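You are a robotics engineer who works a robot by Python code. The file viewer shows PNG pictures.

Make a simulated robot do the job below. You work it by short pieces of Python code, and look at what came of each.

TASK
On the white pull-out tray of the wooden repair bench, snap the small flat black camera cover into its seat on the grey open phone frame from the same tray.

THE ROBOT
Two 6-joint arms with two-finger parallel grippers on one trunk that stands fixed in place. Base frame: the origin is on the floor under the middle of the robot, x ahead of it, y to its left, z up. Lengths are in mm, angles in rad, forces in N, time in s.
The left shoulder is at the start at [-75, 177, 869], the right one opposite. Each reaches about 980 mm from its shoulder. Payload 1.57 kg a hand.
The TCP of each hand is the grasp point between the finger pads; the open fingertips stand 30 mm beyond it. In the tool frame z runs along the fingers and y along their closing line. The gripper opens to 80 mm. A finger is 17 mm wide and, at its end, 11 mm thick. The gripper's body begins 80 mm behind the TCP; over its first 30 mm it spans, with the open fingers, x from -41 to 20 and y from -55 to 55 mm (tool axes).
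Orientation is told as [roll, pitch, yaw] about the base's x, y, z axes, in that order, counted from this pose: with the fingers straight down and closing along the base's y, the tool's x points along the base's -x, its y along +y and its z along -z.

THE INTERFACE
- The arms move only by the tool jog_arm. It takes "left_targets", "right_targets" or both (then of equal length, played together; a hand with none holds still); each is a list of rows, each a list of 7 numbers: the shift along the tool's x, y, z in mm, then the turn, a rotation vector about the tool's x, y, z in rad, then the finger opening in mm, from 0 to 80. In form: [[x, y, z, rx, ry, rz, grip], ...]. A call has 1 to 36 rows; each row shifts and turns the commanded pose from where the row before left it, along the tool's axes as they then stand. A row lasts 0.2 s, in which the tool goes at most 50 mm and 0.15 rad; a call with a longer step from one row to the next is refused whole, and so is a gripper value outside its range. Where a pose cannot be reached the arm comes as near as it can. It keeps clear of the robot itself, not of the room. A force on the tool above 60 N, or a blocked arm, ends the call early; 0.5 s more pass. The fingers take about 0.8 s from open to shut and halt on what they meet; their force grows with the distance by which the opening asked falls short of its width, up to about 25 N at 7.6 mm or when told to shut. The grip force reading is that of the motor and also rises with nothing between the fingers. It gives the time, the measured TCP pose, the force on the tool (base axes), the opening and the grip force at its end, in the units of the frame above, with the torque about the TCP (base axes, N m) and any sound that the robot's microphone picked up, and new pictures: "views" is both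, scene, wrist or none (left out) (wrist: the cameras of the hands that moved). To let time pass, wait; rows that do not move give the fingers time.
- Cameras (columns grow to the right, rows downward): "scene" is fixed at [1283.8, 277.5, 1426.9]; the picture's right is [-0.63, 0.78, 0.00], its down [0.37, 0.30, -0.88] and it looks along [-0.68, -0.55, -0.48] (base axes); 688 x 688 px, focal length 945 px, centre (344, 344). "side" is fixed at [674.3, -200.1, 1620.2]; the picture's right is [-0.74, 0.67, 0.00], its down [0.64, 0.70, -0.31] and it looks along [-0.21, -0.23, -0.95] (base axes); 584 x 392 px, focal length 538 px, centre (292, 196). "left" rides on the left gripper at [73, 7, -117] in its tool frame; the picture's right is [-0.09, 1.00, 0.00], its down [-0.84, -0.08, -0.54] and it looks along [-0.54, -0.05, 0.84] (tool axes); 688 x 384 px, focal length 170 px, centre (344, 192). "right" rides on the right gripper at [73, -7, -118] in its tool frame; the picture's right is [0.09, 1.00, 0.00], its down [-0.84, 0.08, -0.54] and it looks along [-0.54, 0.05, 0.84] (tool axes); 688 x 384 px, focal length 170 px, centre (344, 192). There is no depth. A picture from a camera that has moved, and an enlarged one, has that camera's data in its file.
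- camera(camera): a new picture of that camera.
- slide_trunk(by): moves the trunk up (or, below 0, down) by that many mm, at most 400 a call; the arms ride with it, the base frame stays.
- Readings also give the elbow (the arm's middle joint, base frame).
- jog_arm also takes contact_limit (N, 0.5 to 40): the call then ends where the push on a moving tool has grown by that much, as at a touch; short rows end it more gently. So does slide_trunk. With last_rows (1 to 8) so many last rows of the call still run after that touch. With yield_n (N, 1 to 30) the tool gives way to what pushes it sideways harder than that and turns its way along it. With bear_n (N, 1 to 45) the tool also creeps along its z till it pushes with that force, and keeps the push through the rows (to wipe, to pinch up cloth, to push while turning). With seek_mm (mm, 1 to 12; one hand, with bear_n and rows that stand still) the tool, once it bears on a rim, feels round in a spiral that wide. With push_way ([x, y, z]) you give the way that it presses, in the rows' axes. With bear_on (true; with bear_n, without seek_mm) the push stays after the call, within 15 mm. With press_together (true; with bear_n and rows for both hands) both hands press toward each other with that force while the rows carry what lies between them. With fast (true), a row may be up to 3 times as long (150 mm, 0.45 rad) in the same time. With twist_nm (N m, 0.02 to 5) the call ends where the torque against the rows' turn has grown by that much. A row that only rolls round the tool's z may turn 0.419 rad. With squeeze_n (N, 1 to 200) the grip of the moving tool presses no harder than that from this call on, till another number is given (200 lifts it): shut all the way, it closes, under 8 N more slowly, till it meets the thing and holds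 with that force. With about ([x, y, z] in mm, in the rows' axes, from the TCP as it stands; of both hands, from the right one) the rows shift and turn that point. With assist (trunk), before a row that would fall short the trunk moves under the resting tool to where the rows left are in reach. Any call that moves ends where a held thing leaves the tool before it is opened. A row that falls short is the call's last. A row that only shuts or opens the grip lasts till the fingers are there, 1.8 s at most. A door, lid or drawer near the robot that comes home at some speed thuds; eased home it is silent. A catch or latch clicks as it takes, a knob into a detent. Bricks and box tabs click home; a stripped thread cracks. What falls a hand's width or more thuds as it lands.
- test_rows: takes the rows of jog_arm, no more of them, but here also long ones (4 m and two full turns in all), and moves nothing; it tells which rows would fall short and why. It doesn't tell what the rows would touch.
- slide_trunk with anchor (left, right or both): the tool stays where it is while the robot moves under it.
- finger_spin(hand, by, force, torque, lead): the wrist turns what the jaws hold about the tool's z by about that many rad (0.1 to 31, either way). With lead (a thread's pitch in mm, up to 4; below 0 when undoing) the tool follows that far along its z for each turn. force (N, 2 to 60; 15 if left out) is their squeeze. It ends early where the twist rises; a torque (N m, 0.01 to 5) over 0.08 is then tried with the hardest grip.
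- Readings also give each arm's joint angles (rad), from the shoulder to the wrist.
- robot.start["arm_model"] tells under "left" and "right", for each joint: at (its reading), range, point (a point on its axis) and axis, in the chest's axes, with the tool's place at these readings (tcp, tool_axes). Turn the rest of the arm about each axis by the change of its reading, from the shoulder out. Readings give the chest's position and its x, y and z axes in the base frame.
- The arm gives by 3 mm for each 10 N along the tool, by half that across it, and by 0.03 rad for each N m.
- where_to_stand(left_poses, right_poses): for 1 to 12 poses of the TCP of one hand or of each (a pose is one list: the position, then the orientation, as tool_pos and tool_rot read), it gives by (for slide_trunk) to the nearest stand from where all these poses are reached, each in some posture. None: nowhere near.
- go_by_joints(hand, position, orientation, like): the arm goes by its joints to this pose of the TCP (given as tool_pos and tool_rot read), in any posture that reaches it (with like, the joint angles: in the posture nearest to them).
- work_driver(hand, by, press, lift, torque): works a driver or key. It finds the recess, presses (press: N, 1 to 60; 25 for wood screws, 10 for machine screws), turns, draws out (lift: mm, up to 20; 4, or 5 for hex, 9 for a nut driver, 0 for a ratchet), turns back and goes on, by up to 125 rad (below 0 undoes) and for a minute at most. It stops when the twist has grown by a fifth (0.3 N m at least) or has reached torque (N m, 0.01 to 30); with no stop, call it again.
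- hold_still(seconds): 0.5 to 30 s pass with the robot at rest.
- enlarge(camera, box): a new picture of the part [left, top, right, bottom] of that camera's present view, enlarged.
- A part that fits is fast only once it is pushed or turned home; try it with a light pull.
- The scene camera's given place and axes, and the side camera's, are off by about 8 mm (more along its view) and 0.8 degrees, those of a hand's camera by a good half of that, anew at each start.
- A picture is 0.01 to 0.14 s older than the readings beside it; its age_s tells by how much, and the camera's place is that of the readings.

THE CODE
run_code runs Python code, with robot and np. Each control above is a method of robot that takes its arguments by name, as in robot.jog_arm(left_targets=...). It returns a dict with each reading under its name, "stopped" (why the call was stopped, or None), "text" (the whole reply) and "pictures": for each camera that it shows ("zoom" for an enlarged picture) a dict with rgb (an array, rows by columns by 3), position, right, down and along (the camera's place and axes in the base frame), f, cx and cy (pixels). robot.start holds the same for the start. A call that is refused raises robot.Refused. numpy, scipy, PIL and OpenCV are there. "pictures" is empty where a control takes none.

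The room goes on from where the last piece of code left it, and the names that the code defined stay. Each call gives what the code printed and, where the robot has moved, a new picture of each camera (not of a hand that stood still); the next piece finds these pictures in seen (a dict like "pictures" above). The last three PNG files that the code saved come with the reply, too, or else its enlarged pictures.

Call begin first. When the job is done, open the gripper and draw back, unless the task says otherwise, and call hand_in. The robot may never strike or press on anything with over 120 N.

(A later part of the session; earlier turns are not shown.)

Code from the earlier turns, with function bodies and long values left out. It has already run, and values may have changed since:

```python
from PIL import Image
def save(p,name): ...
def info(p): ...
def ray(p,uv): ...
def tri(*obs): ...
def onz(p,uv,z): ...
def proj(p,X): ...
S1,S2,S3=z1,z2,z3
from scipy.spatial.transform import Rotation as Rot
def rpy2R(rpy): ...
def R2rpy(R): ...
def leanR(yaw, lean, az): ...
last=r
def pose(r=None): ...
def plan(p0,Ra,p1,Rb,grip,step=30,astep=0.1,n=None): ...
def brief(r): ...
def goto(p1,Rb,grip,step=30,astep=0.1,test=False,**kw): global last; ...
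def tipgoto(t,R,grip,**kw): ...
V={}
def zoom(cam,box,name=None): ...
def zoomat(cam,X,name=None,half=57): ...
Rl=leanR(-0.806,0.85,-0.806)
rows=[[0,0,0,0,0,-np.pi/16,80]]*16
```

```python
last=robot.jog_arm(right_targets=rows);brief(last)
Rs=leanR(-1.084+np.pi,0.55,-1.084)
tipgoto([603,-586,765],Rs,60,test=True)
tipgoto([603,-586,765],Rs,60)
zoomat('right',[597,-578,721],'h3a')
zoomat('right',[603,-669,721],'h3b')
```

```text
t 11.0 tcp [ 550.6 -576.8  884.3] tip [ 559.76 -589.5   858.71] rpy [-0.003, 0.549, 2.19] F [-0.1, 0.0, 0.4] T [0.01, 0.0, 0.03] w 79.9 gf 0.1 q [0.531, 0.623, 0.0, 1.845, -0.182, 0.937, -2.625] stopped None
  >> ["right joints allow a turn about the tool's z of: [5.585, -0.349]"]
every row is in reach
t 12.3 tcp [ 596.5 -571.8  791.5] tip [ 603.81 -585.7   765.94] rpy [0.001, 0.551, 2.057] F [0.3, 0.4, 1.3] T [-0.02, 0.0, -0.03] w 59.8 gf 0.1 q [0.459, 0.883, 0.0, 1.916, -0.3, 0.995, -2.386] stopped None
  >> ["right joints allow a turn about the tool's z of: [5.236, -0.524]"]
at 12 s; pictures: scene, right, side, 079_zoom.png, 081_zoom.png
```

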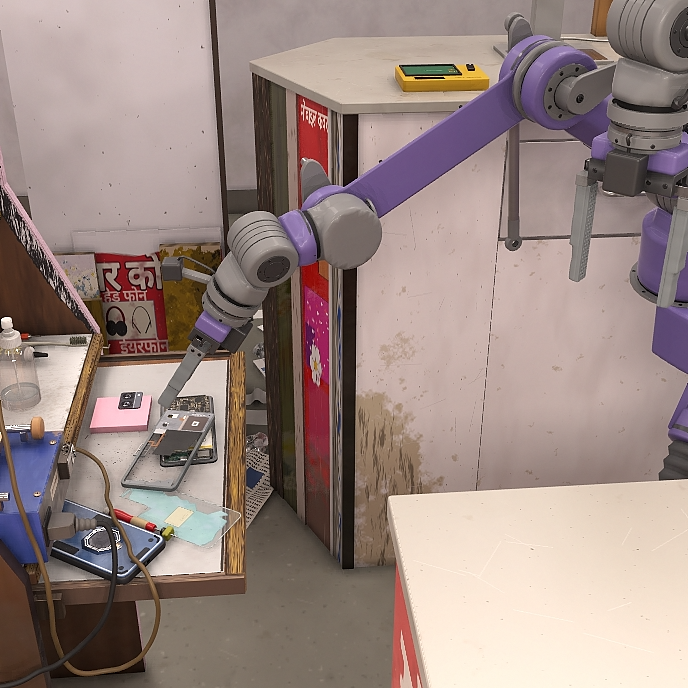

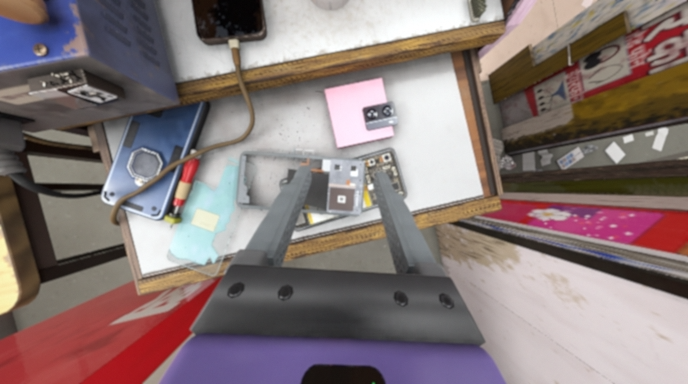

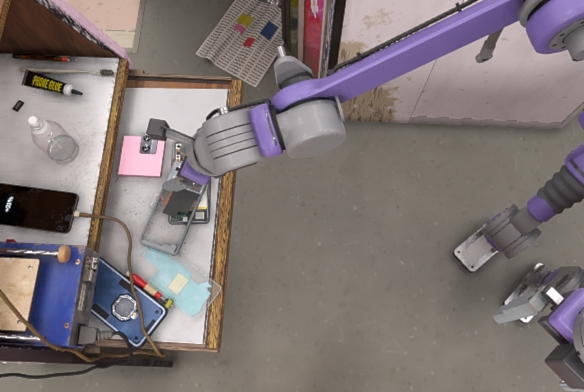

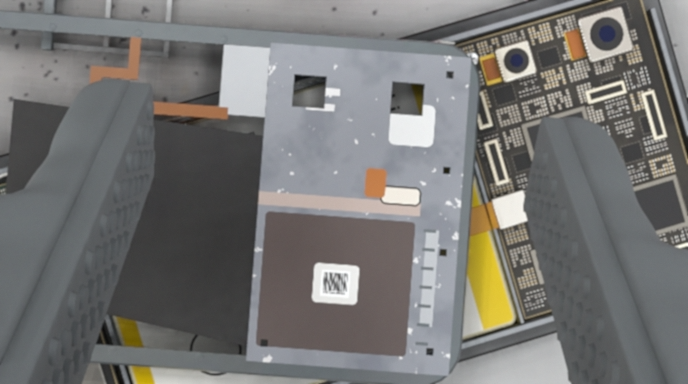

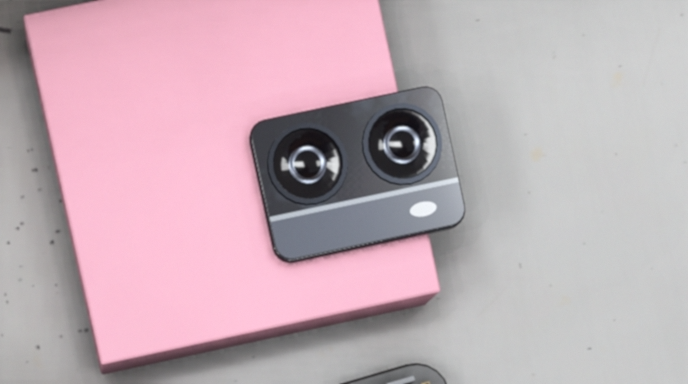

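```python
zoomat('scene',[603,-586,760],'s_f3')
Rc=leanR(-0.806+np.pi,0.58,-0.806)
tipgoto([602,-666,760],Rc,60,test=True)
tipgoto([602,-666,760],Rc,60)
zoomat('right',[603,-669,721],'h4a')
zoomat('right',[597,-585,721],'h4b')
```

```text
every row is in reach
t 13.4 tcp [ 589.  -655.9  784.6] tip [ 600.35 -667.82  759.52] rpy [0.004, 0.581, 2.339] F [0.2, 0.1, 0.9] T [-0.02, 0.0, -0.01] w 59.8 gf 0.0 q [0.609, 0.97, 0.0, 1.89, -0.047, 0.871, -2.894] stopped None
  >> ["right joints allow a turn about the tool's z of: [5.76, 0.0]"]
at 13 s; pictures: scene, right, side, 084_zoom.png, 088_zoom.png, 090_zoom.png
```

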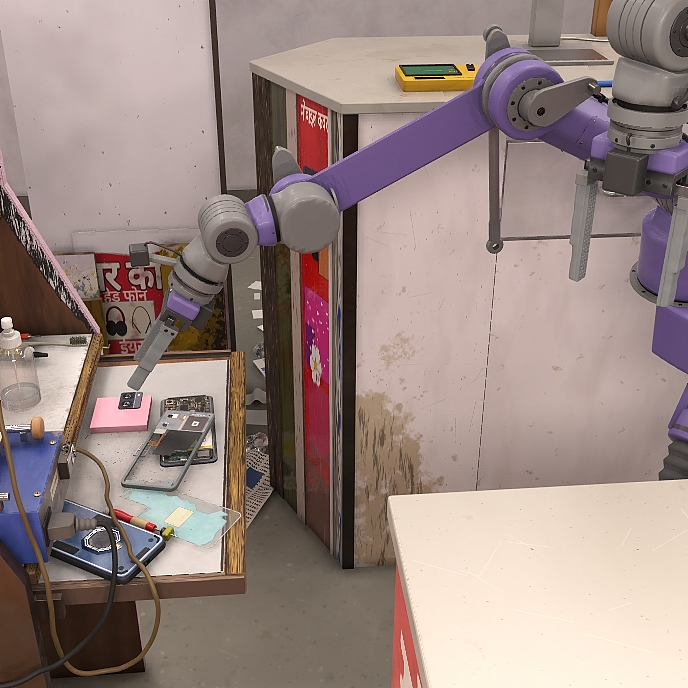

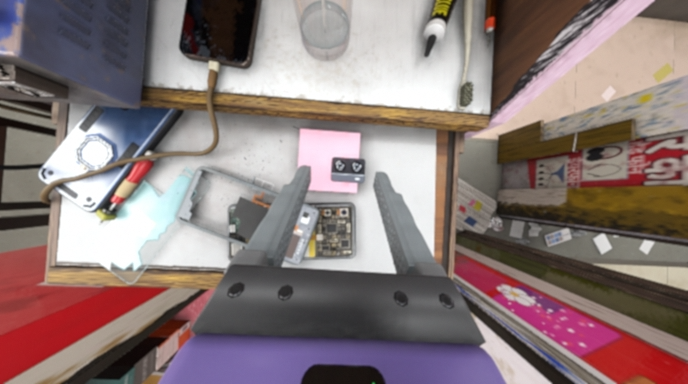

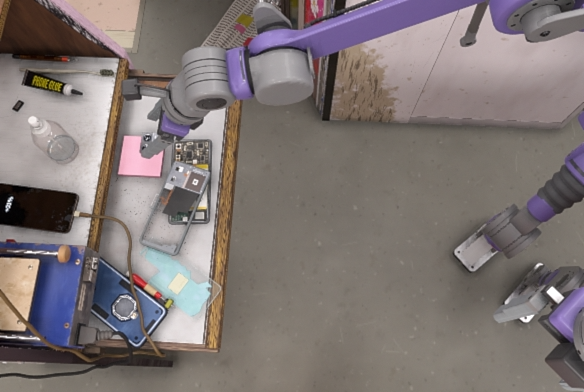

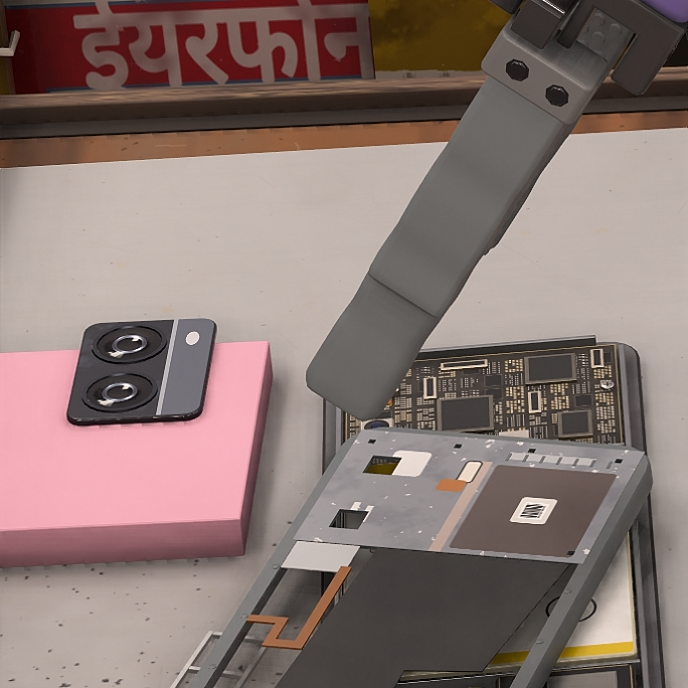

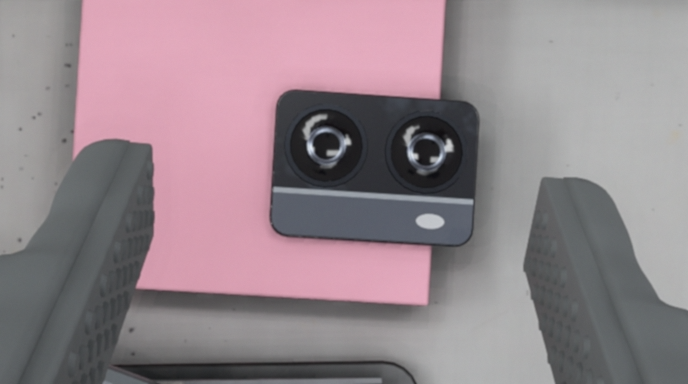

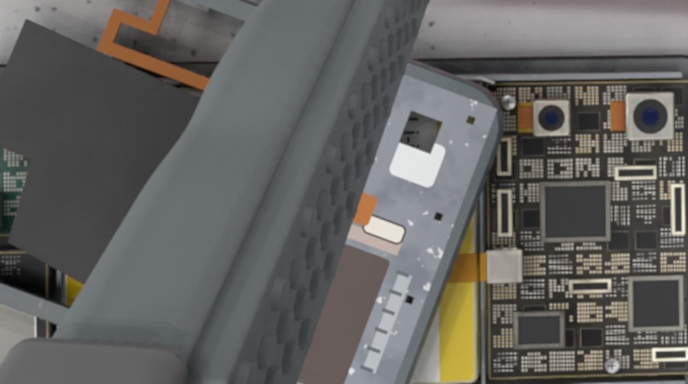

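```python
import cv2
from scipy.optimize import least_squares
V['S1']=dict(S1);V['S2']=dict(S2)
obs={
'h1a':dict(dot1=(340,104),dot2=(379,16),flash=(106,247),padTR=(97,182),padBR=(434,208),lens1=(119,289),lens2=(203,294),pc1=(156,75),pc2=(260,77)),
'h1b':dict(dot1=(101,374),dot2=(140,285),dot2b=(182,194),dot3=(255,65),dot4=(455,148),qr=(328,195)),
'h2a':dict(dot1=(560,21),flash=(226,164),padTR=(213,92),padBR=(665,130),padTL=(248,293),padBL=(563,319),lens1=(241,206),lens2=(349,215)),
'h2b':dict(dot2=(76,215),dot2b=(170,94),dot4=(648,28),qr=(407,96)),
'h2c':dict(dot1=(161,188),dot2=(241,83),padBR=(267,299),pc2=(47,139)),
'h3a':dict(dot1=(450,75),dot2=(446,170),dot2b=(443,252),dot3=(430,351),dot4=(264,342),qr=(335,283),pc1=(605,33),pc2=(516,61)),
'h3b':dict(flash=(423,209),padTR=(440,291),padBR=(100,364),padBL=(25,16),lens1=(401,144),lens2=(307,164)),
'h4a':dict(flash=(430,221),padTR=(428,304),lens1=(426,152),lens2=(326,146)),
'h4b':dict(dot1=(471,119),dot2=(438,216),dot2b=(409,299),pc1=(650,117),pc2=(551,118)),
'S1':dict(lens1=(169,142),lens2=(158,191),flash=(233,137),padTR=(308,141),padBR=(281,317),qr=(571,309),dot1=(410,240),dot2=(496,244),dot3=(657,262),dot4=(608,350),pc1=(415,178)),
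'S2':dict(lens1=(164,68),lens2=(156,130),flash=(211,66),padTR=(272,69),padBR=(240,298),padTL=(28,58),qr=(449,333),dot1=(336,225),dot2=(398,242),dot2b=(451,258),dot3=(515,284),pc1=(348,120),pc2=(345,183)),
}
def centroid(p,uv,r,dark=True):
    g=np.asarray(p['rgb']).astype(float).mean(2);u,v=int(round(uv[0])),int(round(uv[1]))
    x0,y0=max(u-r,0),max(v-r,0);w=g[y0:v+r+1,x0:u+r+1]
    if dark:w=-w
    pk=cv2.GaussianBlur(w,(3,3),0)[v-y0-1:v-y0+2,u-x0-1:u-x0+2].max();th=(pk+np.median(np.r_[w[0],w[-1],w[:,0],w[:,-1]]))/2
    n,lab=cv2.connectedComponents((w>th).astype(np.uint8));l=lab[v-y0,u-x0]
    if l==0:return uv
    ys,xs=np.nonzero(lab==l);return (xs.mean()+x0+.5,ys.mean()+y0+.5)
for vn,o in obs.items():
    for k in o:
        c=None
        if k.startswith('dot'): c=centroid(V[vn],o[k],14 if vn.startswith('h2') else 8)
        elif k=='flash': c=centroid(V[vn],o[k],22 if vn[0]=='h' else 12,False)
        if c is not None and np.hypot(c[0]-o[k][0],c[1]-o[k][1])<2.5:o[k]=c
def camfix(p,d,e=None):
    # d: mount error in the camera's own axes (3 shift, 3 turn)
    A=np.array([p['right'],p['down'],p['along']],float).T
    U,_,Vt=np.linalg.svd(A);A=U@Vt
    pos=np.array(p['position'],float)+A@d[:3];A=A@Rot.from_rotvec(d[3:6]).as_matrix()
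    if e is not None:
        c=p['pose'][0];Q=Rot.from_rotvec(e[3:]).as_matrix();pos=c+Q@(pos-c)+e[:3];A=Q@A
    q=dict(p);q.update(position=pos,right=A[:,0],down=A[:,1],along=A[:,2]);return q
def BA():
    global D,PT,E
    names=sorted({k for o in obs.values() for k in o})
    X0=[tri(*[(V[v],o[k]) for v,o in obs.items() if k in o])[0] for k in names]
    groups=sorted({v[:2] for v in obs if v[0]=='h'})
    def un(x): return dict(h=x[:6],S1=x[6:12],S2=x[12:18]),dict(zip(groups,x[18:18+6*len(groups)].reshape(-1,6))),dict(zip(names,x[18+6*len(groups):].reshape(-1,3)))
    def f(x,show=False):
        D,E,P=un(x);res=[]
        for v,o in obs.items():
            c=camfix(V[v],D['h'],E[v[:2]]) if v[0]=='h' else camfix(V[v],D[v])
            rr={k:(proj(c,P[k])-uv) for k,uv in o.items()}
            if show:print(v,{k:np.round(a,1).tolist() for k,a in rr.items()})
            for k,a in rr.items():res+=list(a/(0.6 if k.startswith(('dot','flash')) else 1.5))
        res+=list(D['h']/np.array([3]*3+[.006]*3))
        for s in('S1','S2'):res+=list(D[s]/np.array([6,6,12]+[.01]*3))
        for e in E.values():res+=list(e/np.array([.3]*3+[.0015]*3))
        return np.array(res)
    s=least_squares(f,np.r_[np.zeros(18+6*len(groups)),np.ravel(X0)],x_scale='jac')
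    D,E,PT=un(s.x);f(s.x,True)
    sd=np.sqrt(np.diag(np.linalg.inv(s.jac.T@s.jac)))
    print('cost',s.cost,len(s.fun),len(s.x));print({k:np.round(v,4).tolist() for k,v in D.items()});print('sd',np.round(sd[:6],4).tolist())
    print({k:np.round(v,4).tolist() for k,v in E.items()})
    for k in names:print(k,PT[k],un(sd)[2][k])
BA()
```

```text
h1a {'dot1': [-0.0, -0.1], 'dot2': [-0.0, 0.0], 'flash': [-0.1, -0.6], 'padTR': [-0.6, -0.7], 'padBR': [0.7, -0.1], 'lens1': [0.4, 0.5], 'lens2': [0.7, 1.4], 'pc1': [0.4, 1.0], 'pc2': [0.0, 0.3]}
h1b {'dot1': [-0.1, -0.1], 'dot2': [-0.1, 0.0], 'dot2b': [-0.1, 0.0], 'dot3': [-0.1, -0.4], 'dot4': [-0.1, 0.5], 'qr': [-0.2, 0.6]}
h2a {'dot1': [0.2, 0.0], 'flash': [-0.2, 0.2], 'padTR': [-0.6, 0.0], 'padBR': [1.1, 0.4], 'padTL': [0.1, -0.0], 'padBL': [-0.4, 0.1], 'lens1': [0.2, 0.6], 'lens2': [-0.7, -0.3]}
h2b {'dot2': [0.0, 0.1], 'dot2b': [0.2, -0.0], 'dot4': [-0.0, -0.2], 'qr': [-0.2, 0.2]}
h2c {'dot1': [-0.0, 0.1], 'dot2': [0.0, 0.1], 'padBR': [0.3, -0.9], 'pc2': [0.9, -0.0]}
h3a {'dot1': [-0.2, -0.4], 'dot2': [-0.1, -0.0], 'dot2b': [0.1, -0.0], 'dot3': [-0.2, 0.1], 'dot4': [-0.1, 0.3], 'qr': [0.3, 1.1], 'pc1': [1.4, 0.7], 'pc2': [0.6, -0.4]}
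h3b {'flash': [-0.4, -0.2], 'padTR': [-0.2, -0.2], 'padBR': [2.4, 0.8], 'padBL': [-0.3, 0.2], 'lens1': [0.9, -0.1], 'lens2': [0.2, 0.2]}
h4a {'flash': [-0.3, 0.1], 'padTR': [-1.0, 0.8], 'lens1': [0.6, 0.4], 'lens2': [0.7, 0.1]}
h4b {'dot1': [0.1, 0.0], 'dot2': [0.1, -0.3], 'dot2b': [-0.0, -0.1], 'pc1': [-0.1, -1.0], 'pc2': [1.0, -0.1]}
S1 {'lens1': [0.1, 1.4], 'lens2': [1.1, 0.5], 'flash': [-0.4, -0.3], 'padTR': [0.5, -0.2], 'padBR': [-1.6, -0.5], 'qr': [0.5, 1.0], 'dot1': [0.2, 0.0], 'dot2': [0.5, 0.2], 'dot3': [-0.7, -0.4], 'dot4': [0.1, 0.0], 'pc1': [0.6, 0.7]}
S2 {'lens1': [0.3, 0.3], 'lens2': [-0.8, 1.1], 'flash': [0.3, -0.1], 'padTR': [-2.5, 0.4], 'padBR': [-1.2, -0.3], 'padTL': [-0.0, -0.1], 'qr': [-0.1, 0.3], 'dot1': [0.1, -0.1], 'dot2': [0.2, -0.1], 'dot2b': [-0.1, -0.2], 'dot3': [-0.0, 0.2], 'pc1': [0.7, 0.5], 'pc2': [0.7, 0.2]}
cost 29.84019860833052 198 87
{'h': [2.6989, 1.1324, -5.3719, 0.0066, -0.008, -0.0002], 'S1': [-3.1182, -0.6086, 11.7403, 0.002, -0.0081, -0.0152], 'S2': [-1.4019, -2.9813, -2.6544, 0.0034, -0.0052, -0.0037]}
sd [0.4542, 0.9374, 1.1598, 0.0022, 0.0026, 0.003]
{'h1': [-0.4105, -0.5937, -0.0992, -0.0007, 0.0007, -0.0009], 'h2': [0.2799, 0.7227, 0.2216, 0.0003, -0.0004, 0.0001], 'h3': [-0.0113, 0.2159, 0.1226, 0.0002, 0.0002, 0.0005], 'h4': [0.1443, -0.3271, -0.2467, -0.0007, -0.0003, -0.0005]}
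dot1 [ 590.55 -612.56  718.24] [0.48 0.63 1.06]
dot2 [ 580.27 -594.82  719.3 ] [0.49 0.65 1.06]
dot2b [ 571.6  -579.54  720.23] [0.5  0.68 1.07]
dot3 [ 562.87 -560.2   721.  ] [0.52 0.71 1.09]
dot4 [ 593.52 -543.06  719.73] [0.52 0.71 1.11]
flash [ 586.55 -681.12  716.31] [0.52 0.67 1.05]
lens1 [ 597.94 -690.36  716.24] [0.55 0.7  1.08]
lens2 [ 612.85 -675.4   716.11] [0.54 0.66 1.08]
padBL [ 680.99 -669.41  713.98] [0.77 0.74 1.26]
padBR [ 627.08 -615.35  714.42] [0.53 0.62 1.11]
padTL [ 627.16 -722.91  713.9 ] [0.73 0.92 1.18]
padTR [ 573.7  -669.21  714.17] [0.53 0.69 1.07]
pc1 [ 565.79 -640.33  711.67] [0.52 0.69 1.11]
pc2 [ 579.47 -624.5   711.49] [0.51 0.67 1.09]
qr [ 587.39 -561.64  719.51] [0.53 0.69 1.11]
at 13 s; pictures: none, as the robot has not moved
```

```python
from PIL import ImageDraw
def hc(p,g=None): return camfix(p,D['h'],E[g] if g else None)
def ortho(c,O,ex,ey,rng=(-35,35,-30,30),s=12):
    xs=np.arange(rng[0],rng[1],1/s)+.5/s;ys=np.arange(rng[3],rng[2],-1/s)-.5/s
    X=O+xs[None,:,None]*ex+ys[:,None,None]*ey
    v=X-np.array(c['position']);w=v@np.array(c['along'])
    u=c['cx']+c['f']*(v@np.array(c['right']))/w-.5;vv=c['cy']+c['f']*(v@np.array(c['down']))/w-.5
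    return cv2.remap(np.asarray(c['rgb']).astype(np.uint8),u.astype(np.float32),vv.astype(np.float32),cv2.INTER_CUBIC)
def grid(im,rng=(-35,35,-30,30),s=12,step=5):
    I=Image.fromarray(im);d=ImageDraw.Draw(I)
    for x in range(rng[0],rng[1]+1,step):
        for y in range(rng[2],rng[3]+1,step):
            u,v=(x-rng[0])*s,(rng[3]-y)*s;d.line([u-3,v,u+3,v],fill=(255,0,0));d.line([u,v-3,u,v+3],fill=(255,0,0))
        d.text(((x-rng[0])*s+2,0),str(x),fill=(255,255,0))
    for y in range(rng[2],rng[3]+1,step):d.text((0,(rng[3]-y)*s),str(y),fill=(255,255,0))
    return I
Pm=np.array([PT[k] for k in('dot1','dot2','dot2b','dot3','dot4','qr')]);cen=Pm.mean(0)
nF=np.linalg.svd(Pm-cen)[2][2];nF*=np.sign(nF[2]);print('normal',np.round(nF,4).tolist(),(Pm-cen)@nF)
def onplane(c,uv,O,n):
    o,d=ray(c,uv);return o+d*((O-o)@n)/(d@n)
c3=hc(V['h3a'],'h3')
H1=np.mean([onplane(c3,uv,cen,nF) for uv in[(393,82),(425,83),(423,114),(391,113)]],0)
H2=np.mean([onplane(c3,uv,cen,nF) for uv in[(294,74),(326,76),(325,108),(292,106)]],0)
print(H1,H2,np.linalg.norm(H1-H2),np.degrees(np.arctan2(*(H2-H1)[1::-1])))
exF=(H1-H2)/np.linalg.norm(H1-H2);eyF=np.cross(nF,exF);OF=(H1+H2)/2
RG=(-35,35,-40,20)
grid(ortho(c3,OF,exF,eyF,RG),RG).save('o_seat.png')
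exC=PT['lens1']-PT['lens2'];exC[2]=0;exC/=np.linalg.norm(exC);eyC=np.cross([0,0,1],exC);OC=(PT['lens1']+PT['lens2'])/2
grid(ortho(hc(V['h4a'],'h4'),OC,exC,eyC,RG),RG).save('o_cover.png')
print(OF,exF,OC,exC)
```

```text
normal [0.0581, -0.0224, 0.9981] [-0.03  0.02  0.1  -0.06  0.06 -0.09]
[ 595.44 -603.5   718.2 ] [ 614.06 -593.48  717.34] 21.15565054352514 28.292916893133434
[ 604.75 -598.49  717.77] [-0.88 -0.47  0.04] [ 605.39 -682.88  716.17] [-0.71 -0.71  0.  ]
at 13 s; pictures: o_seat.png, o_cover.png
```

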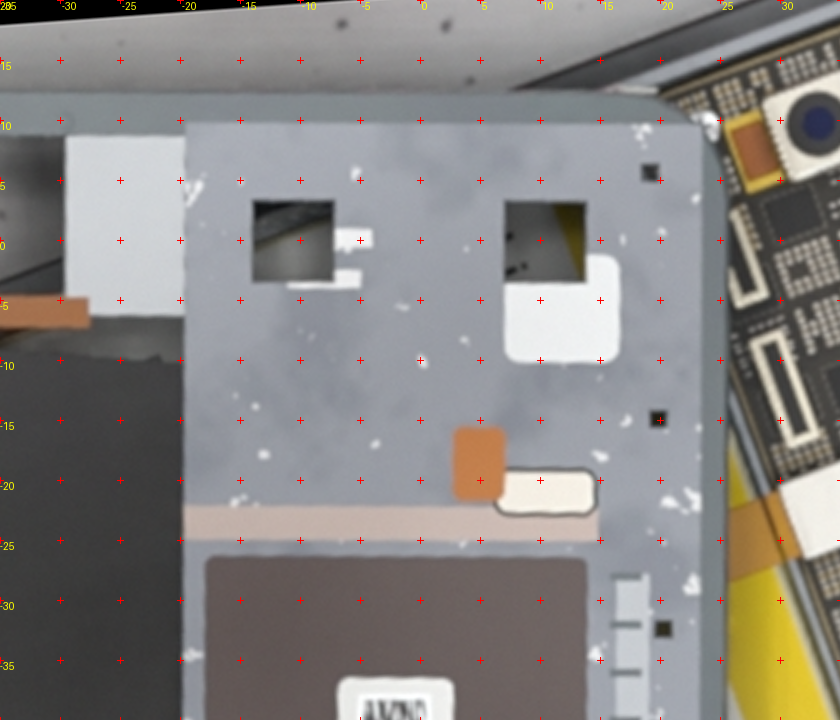

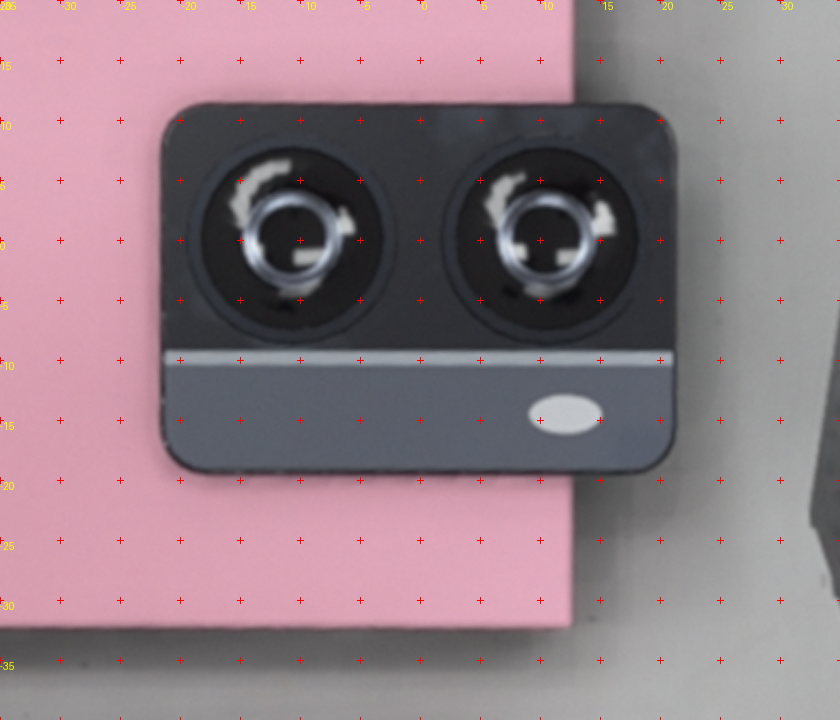

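```python
def toolcam(p):
    c=hc(p);t,R=p['pose'];q=dict(c)
    q.update(position=R.T@(c['position']-t),right=R.T@c['right'],down=R.T@c['down'],along=R.T@c['along']);return q
tc=toolcam(V['h4a']);print(tc['position'],tc['right'],tc['down'],tc['along'])
for uv,y in(((151,145),-29.9),((154,232),-29.9),((543,178),29.9),((524,268),29.9)):
    print(uv,onplane(tc,uv,np.array([0,y,0]),np.array([0,1,0])),onplane(tc,uv,np.array([0,0,30]),np.array([0,0,1])))
im=Image.fromarray(np.asarray(V['h4a']['rgb']).astype(np.uint8)).resize((1376,768),Image.BICUBIC);d=ImageDraw.Draw(im)
for y in(-29.9,29.9):
    d.line([tuple(2*proj(tc,X)) for X in([8.5,y,0],[8.5,y,30],[-8.5,y,30],[-8.5,y,0])],fill=(255,0,0))
im.save('fing.png')
cc=OC-4*eyC
yawC=np.arctan2(exC[1],exC[0])+np.pi-np.pi/2;print(yawC,cc)
for lean in(0.52,0.55,0.58,0.62,0.66):
    R=leanR(yawC+np.pi,lean,yawC)
    t=np.r_[cc[:2],714.2]-R@np.array([-8.5,0,30])
    print(lean,t);goto(t,R,60,test=True)
```

```text
[  75.6    -5.64 -124.57] [0.09 1.   0.01] [-0.84  0.08 -0.54] [-0.53  0.04  0.84]
(151, 145) [ 13.05 -29.9   11.7 ] [  4.65 -33.16  30.  ]
(154, 232) [ -2.04 -29.9   13.02] [-11.63 -32.89  30.  ]
(543, 178) [ 8.59 29.9  21.48] [ 4.68 31.97 30.  ]
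(524, 268) [-7.99 29.9  21.53] [-12.84  31.96  30.  ]
-0.7836504491548189 [ 602.56 -680.05  716.17]
0.52 [ 597.23 -674.74  744.46]
every row is in reach
0.55 [ 596.59 -674.1   744.22]
every row is in reach
0.58 [ 595.95 -673.47  743.95]
every row is in reach
0.62 [ 595.11 -672.63  743.56]
every row is in reach
0.66 [ 594.29 -671.81  743.11]
every row is in reach
at 13 s; pictures: scene, side, fing.png
```

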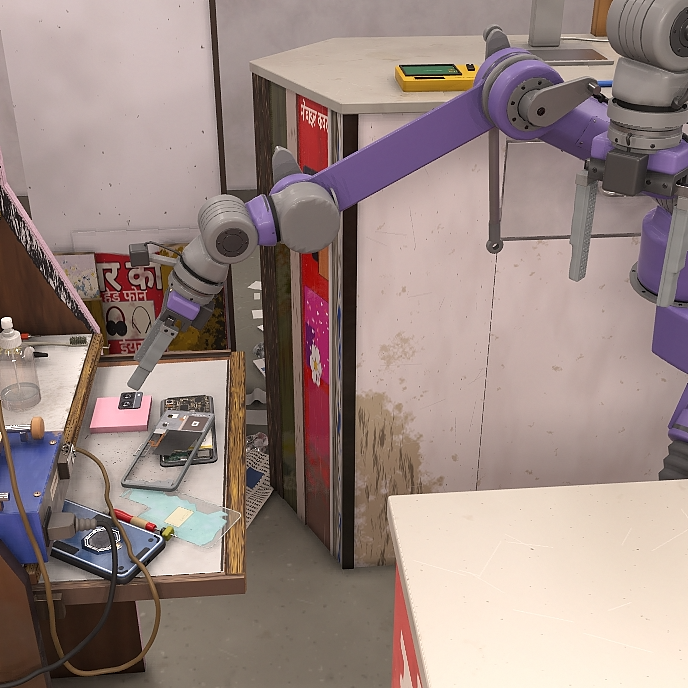

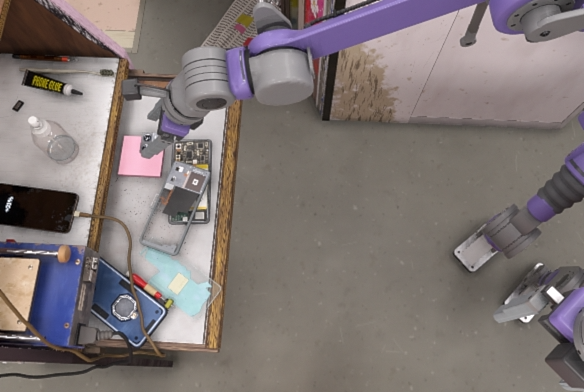

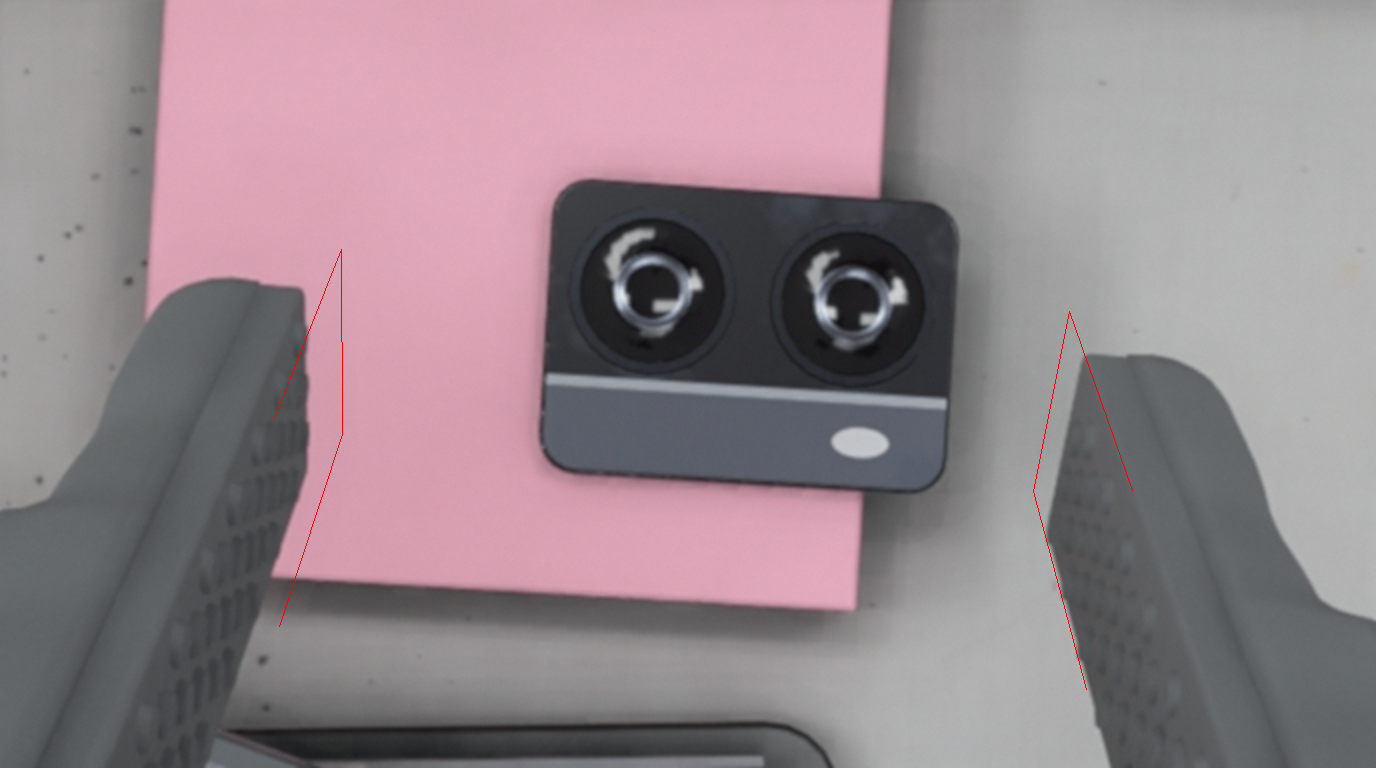

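```python
sp=zoomat('scene',[603,-669,750],'s_f4')
def grip(w,n=5,**kw):
    global last
    last=robot.jog_arm(right_targets=[[0,0,0,0,0,0,w]]*n,**kw);brief(last)
ims=[]
for w in(80,40,0):
    grip(w);p=zoom('right',[286,143,401,207],'g%d'%w);ims.append(np.asarray(p['rgb']).astype(np.uint8))
Image.fromarray(np.vstack(ims)).save('gr.png')
sp0=zoomat('scene',[603,-669,750],'s_f5')
out=[]
for p,w in((sp,59.8),(sp0,0)):
    c=camfix(p,D['S1']);t,R=p['pose'];im=Image.fromarray(np.asarray(p['rgb']).astype(np.uint8));d=ImageDraw.Draw(im)
    for y,col in((-w/2,(255,0,0)),(w/2,(0,255,0)),(-w/2-11,(255,255,0))):
        d.line([tuple(proj(c,t+R@np.array(X))) for X in([8.5,y,0],[8.5,y,30],[-8.5,y,30],[-8.5,y,0])],fill=col)
    out.append(np.asarray(im))
Image.fromarray(np.hstack(out)).save('gs.png')
```

```text
t 14.9 tcp [ 588.7 -655.7  785. ] tip [ 600.07 -667.61  759.92] rpy [0.001, 0.581, 2.335] F [-0.1, 0.4, 0.9] T [0.02, 0.03, -0.01] w 80.3 gf 0.1 q [0.607, 0.97, 0.0, 1.89, -0.051, 0.871, -2.885] stopped None
  >> ["right joints allow a turn about the tool's z of: [5.76, 0.0]"]
t 16.7 tcp [ 588.7 -655.7  785. ] tip [ 600.07 -667.61  759.92] rpy [0.001, 0.581, 2.335] F [-0.1, -0.5, 0.1] T [0.03, -0.01, 0.01] w 40.1 gf 0.0 q [0.607, 0.97, 0.0, 1.89, -0.051, 0.871, -2.885] stopped None
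  >> ["right joints allow a turn about the tool's z of: [5.76, 0.0]"]
t 18.3 tcp [ 588.7 -655.7  785. ] tip [ 600.07 -667.61  759.92] rpy [0.001, 0.581, 2.335] F [-0.3, 0.8, -0.4] T [0.04, 0.01, 0.02] w 0.0 gf 19.9 q [0.607, 0.97, 0.0, 1.89, -0.051, 0.871, -2.885] stopped None
  >> ["right joints allow a turn about the tool's z of: [5.76, 0.0]"]
at 18 s; pictures: scene, right, side, gr.png, gs.png
```

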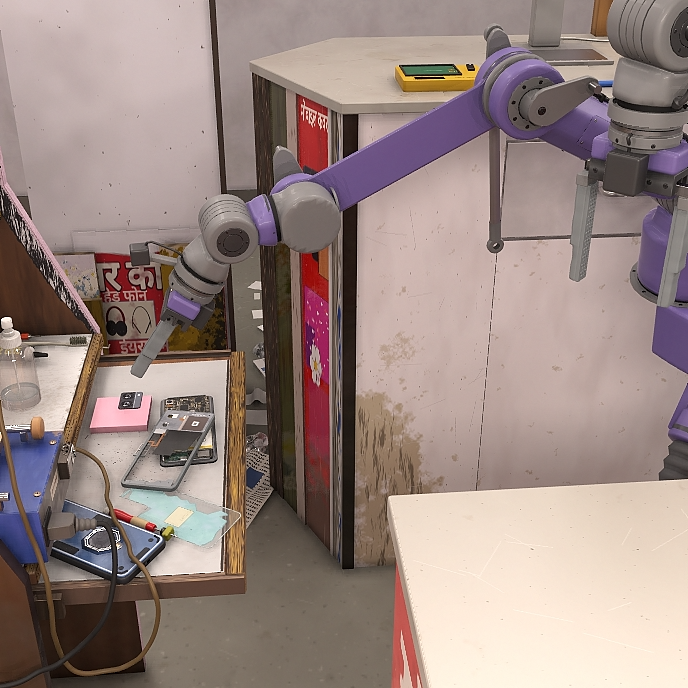

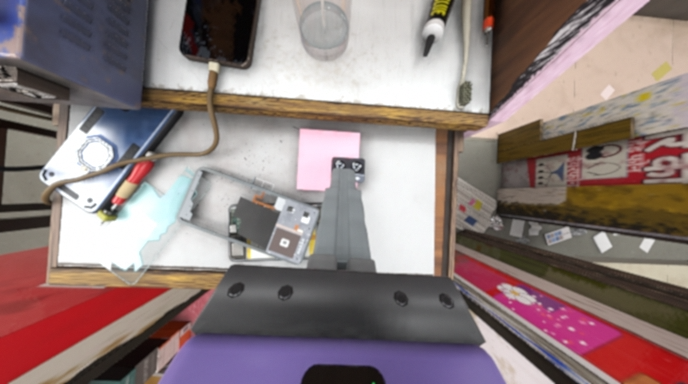

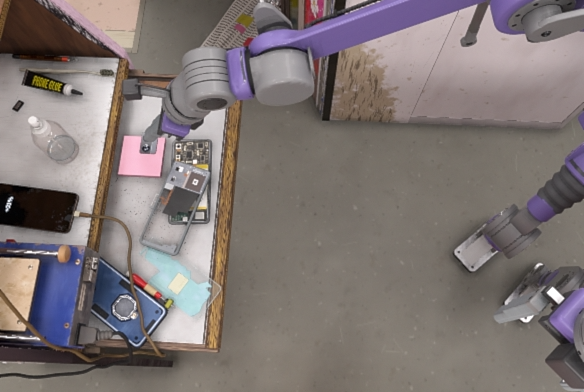

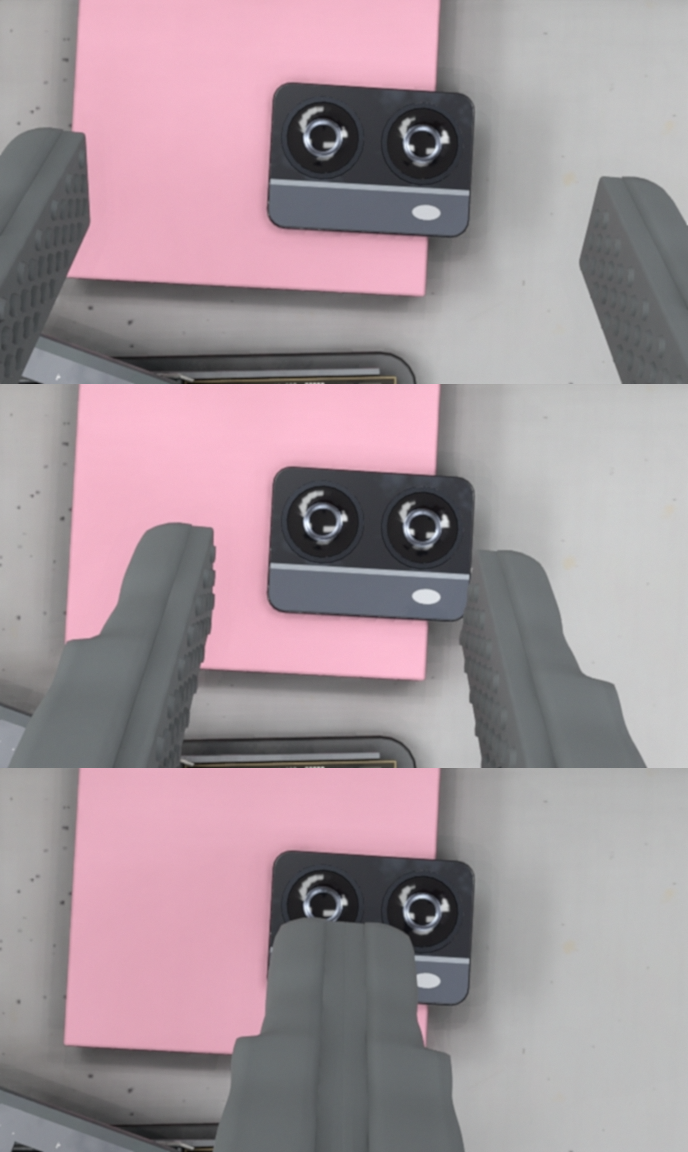

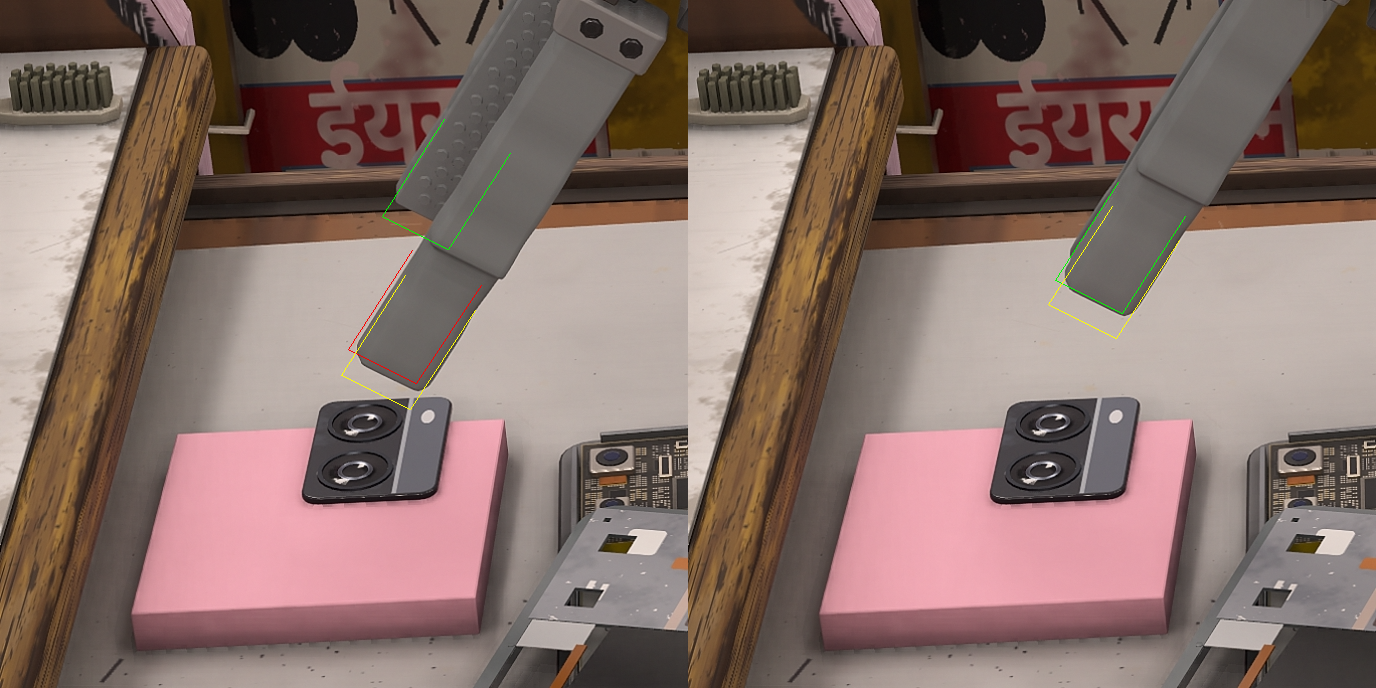

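```python
grip(54)
KP=np.array([-7.3,-0.6,26.2])
Rg=leanR(yawC+np.pi,0.55,yawC)
def kp(r=None):
    p,R=pose(r);return p+R@KP
def kgoto(X,R,w,**kw):
    r=goto(np.array(X,float)-R@KP,R,w,**kw)
    if r is not None: print('   kp',kp(),'err',kp()-X,'rot err',np.round(Rot.from_matrix(pose()[1]@R.T).as_rotvec(),4).tolist())
    return r
kgoto(np.r_[cc[:2],730],Rg,54,step=10)
kgoto(np.r_[cc[:2],721],Rg,54,step=3,contact_limit=3)
def both(X,tag):
    a=zoom('right',[286,143,401,207],'h'+tag);b=zoomat('scene',X,'s'+tag)
    return a,b
both(cc,'5')
```

```text
t 20.1 tcp [ 588.7 -655.7  785. ] tip [ 600.07 -667.61  759.92] rpy [0.001, 0.581, 2.335] F [-0.1, 0.5, -0.1] T [0.01, 0.0, -0.01] w 54.0 gf 0.1 q [0.607, 0.97, 0.0, 1.89, -0.051, 0.871, -2.885] stopped None
  >> ["right joints allow a turn about the tool's z of: [5.76, 0.0]"]
t 21.4 tcp [ 596.1 -673.4  755.2] tip [ 607.09 -684.55  729.61] rpy [0.003, 0.549, 2.355] F [0.6, -0.2, 0.6] T [-0.03, 0.02, 0.03] w 54.0 gf 0.1 q [0.627, 1.093, 0.0, 1.847, -0.009, 0.901, -2.946] stopped None
  >> ["right joints allow a turn about the tool's z of: [5.934, 0.0]"]
   kp [ 601.73 -678.3   729.04] err [-0.83  1.75 -0.96] rot err [-0.0011, 0.0025, -0.0045]
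t 22.5 tcp [ 599.  -676.4  748. ] tip [ 610.08 -687.39  722.38] rpy [0.002, 0.547, 2.364] F [-0.3, 0.7, 0.0] T [0.0, 0.0, 0.02] w 54.0 gf 0.0 q [0.628, 1.115, 0.0, 1.85, -0.003, 0.899, -2.958] stopped None
  >> ["right joints allow a turn about the tool's z of: [5.934, 0.0]"]
   kp [ 604.65 -681.2   721.82] err [ 2.09 -1.14  0.82] rot err [0.0009, 0.0033, 0.005]
at 22 s; pictures: scene, right, side, 112_zoom.png, 114_zoom.png
```

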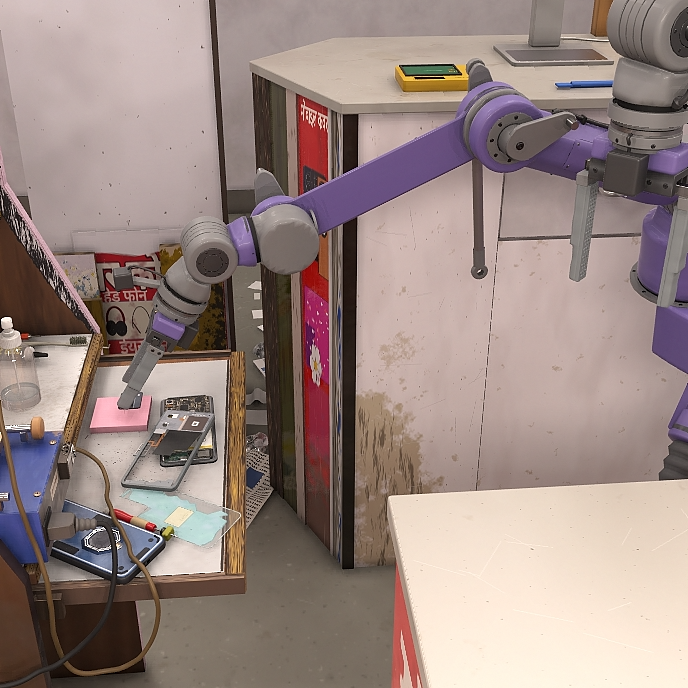

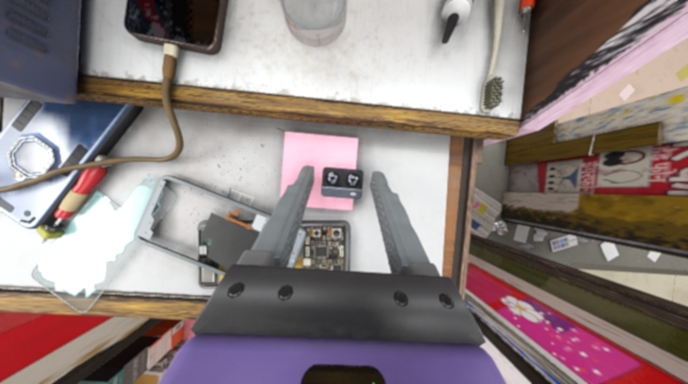

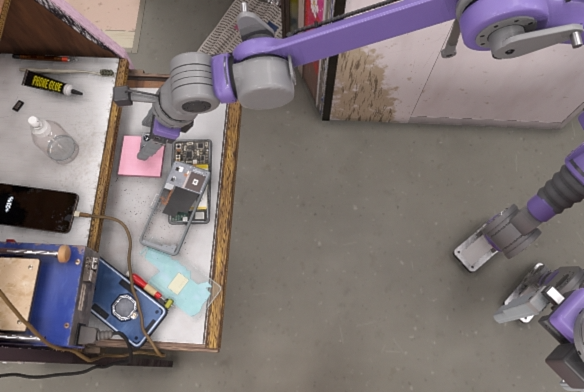

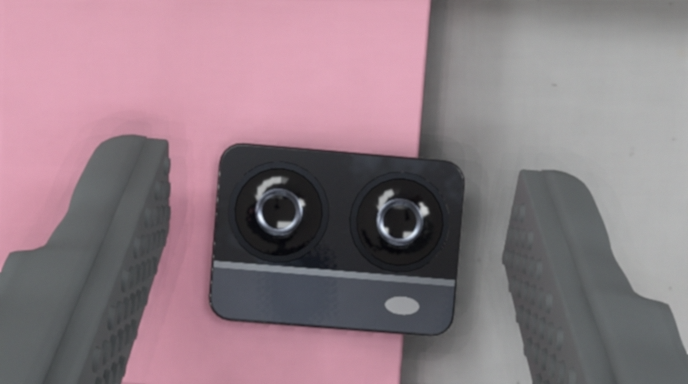

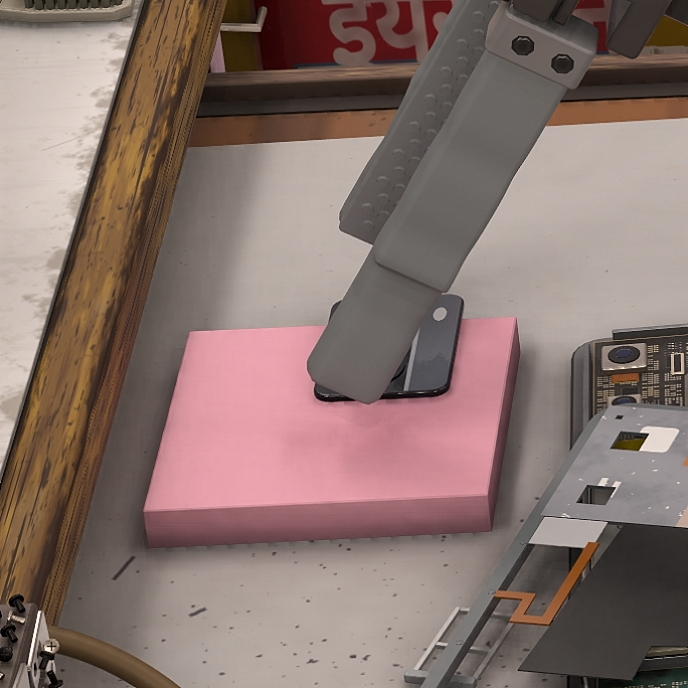

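```python
def still(s=0.5):
    global last
    last=robot.hold_still(seconds=s);print('still kp',kp(),'F',last['right_wrist_force'],'T',last['right_wrist_torque'],'rpy',last['right_tool_rot'],'w',last['right_gripper_width'],'gf',last['right_grip_force'])
def nudge(d,w,n=1,rv=None,pad=0,**kw):
    global last
    p,R=pose();k0=kp()
    row=[float(x) for x in list(R.T@np.array(d,float)/n)+(list(R.T@np.array(rv)/n) if rv is not None else [0,0,0])]+[w]
    if rv is not None: kw['about']=[float(x) for x in KP]
    last=robot.jog_arm(right_targets=[row]*n+[[0,0,0,0,0,0,w]]*pad,**kw)
    extra=[l for l in last['text'].split('\n') if not l.startswith(('left_','right_','time_s','trunk travel','chest','right joints allow'))]
    print('nudge',np.array(d,float),'moved',kp()-k0,'kp',kp(),'F',last['right_wrist_force'],'rpy',last['right_tool_rot'],'w',last['right_gripper_width'],'gf',last['right_grip_force'],last['stopped'],extra)
still(1);still(1)
T=np.r_[cc[:2],720]
nudge(T-kp(),54,n=2,pad=2);still(1)
nudge(T-kp(),54,n=2,pad=2);still(1)
```

```text
still kp [ 604.55 -681.2   721.82] F [-1.0, 0.5, -0.3] T [0.0, 0.02, -0.02] rpy [0.002, 0.547, 2.364] w 54.0 gf 0.0
still kp [ 604.55 -681.2   721.82] F [0.7, -0.1, -0.4] T [0.01, 0.01, 0.01] rpy [0.002, 0.547, 2.364] w 54.0 gf 0.1
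nudge [-1.99  1.14 -1.82] moved [-2.5  1.  -1. ] kp [ 602.05 -680.2   720.82] F [-0.8, 0.1, 0.0] rpy [0.002, 0.547, 2.364] w 54.0 gf 0.0 None []
still kp [ 602.05 -680.2   720.82] F [-0.3, 0.1, 0.0] T [0.01, 0.06, 0.02] rpy [0.002, 0.547, 2.364] w 54.0 gf 0.0
nudge [ 0.51  0.14 -0.82] moved [ 1.7  0.7 -2.3] kp [ 603.75 -679.5   718.52] F [0.6, -0.3, -0.7] rpy [0.002, 0.547, 2.364] w 54.0 gf 0.0 None []
still kp [ 603.75 -679.6   718.52] F [0.7, 0.7, -0.2] T [-0.01, -0.01, -0.04] rpy [0.002, 0.547, 2.364] w 54.0 gf 0.0
at 28 s; pictures: scene, side
```

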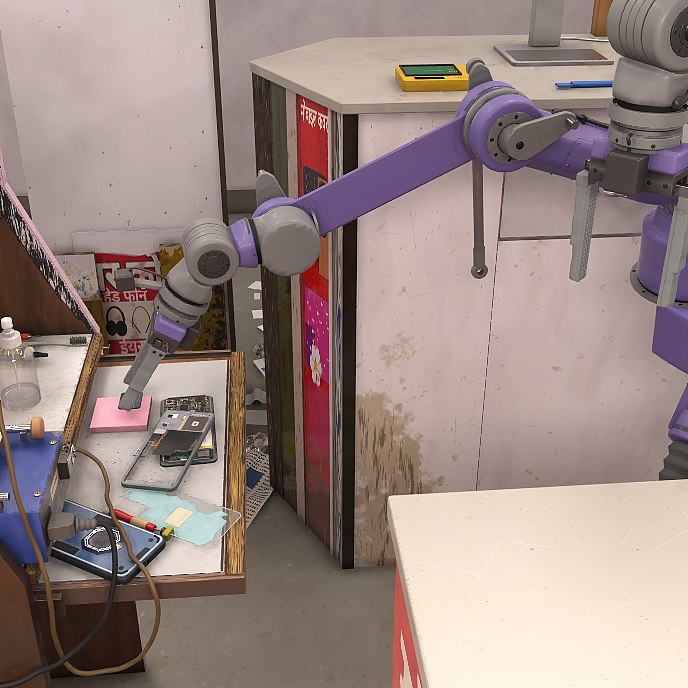

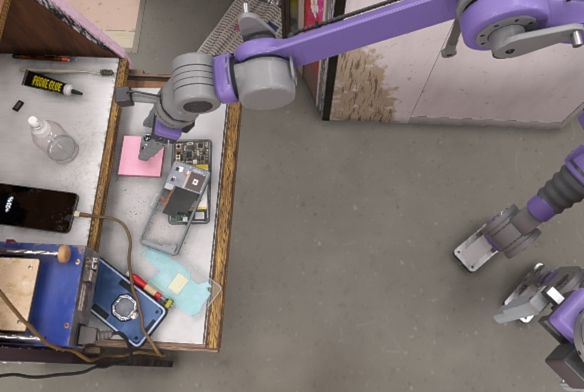

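```python
a,b=both(cc,'6')
for k in('h4a','g80','g40','h5','h6'):
    c=hc(V[k]);uv=proj(c,PT['flash']);uv2=centroid(V[k],uv,24,False)
    print(k,onz(c,uv2,716.3)-PT['flash'],V[k]['pose'][0]+V[k]['pose'][1]@KP)
```

```text
h4a [-0.18  0.27 -0.01] [ 595.11 -661.51  758.69]
g80 [-0.05  0.04 -0.01] [ 594.84 -661.28  759.09]
g40 [-0.04  0.06 -0.01] [ 594.84 -661.28  759.09]
h5 [ 0.01 -0.33 -0.01] [ 604.65 -681.2   721.82]
h6 [-0.9  -1.12 -0.01] [ 603.75 -679.6   718.52]
at 28 s; pictures: 123_zoom.png, 125_zoom.png
```

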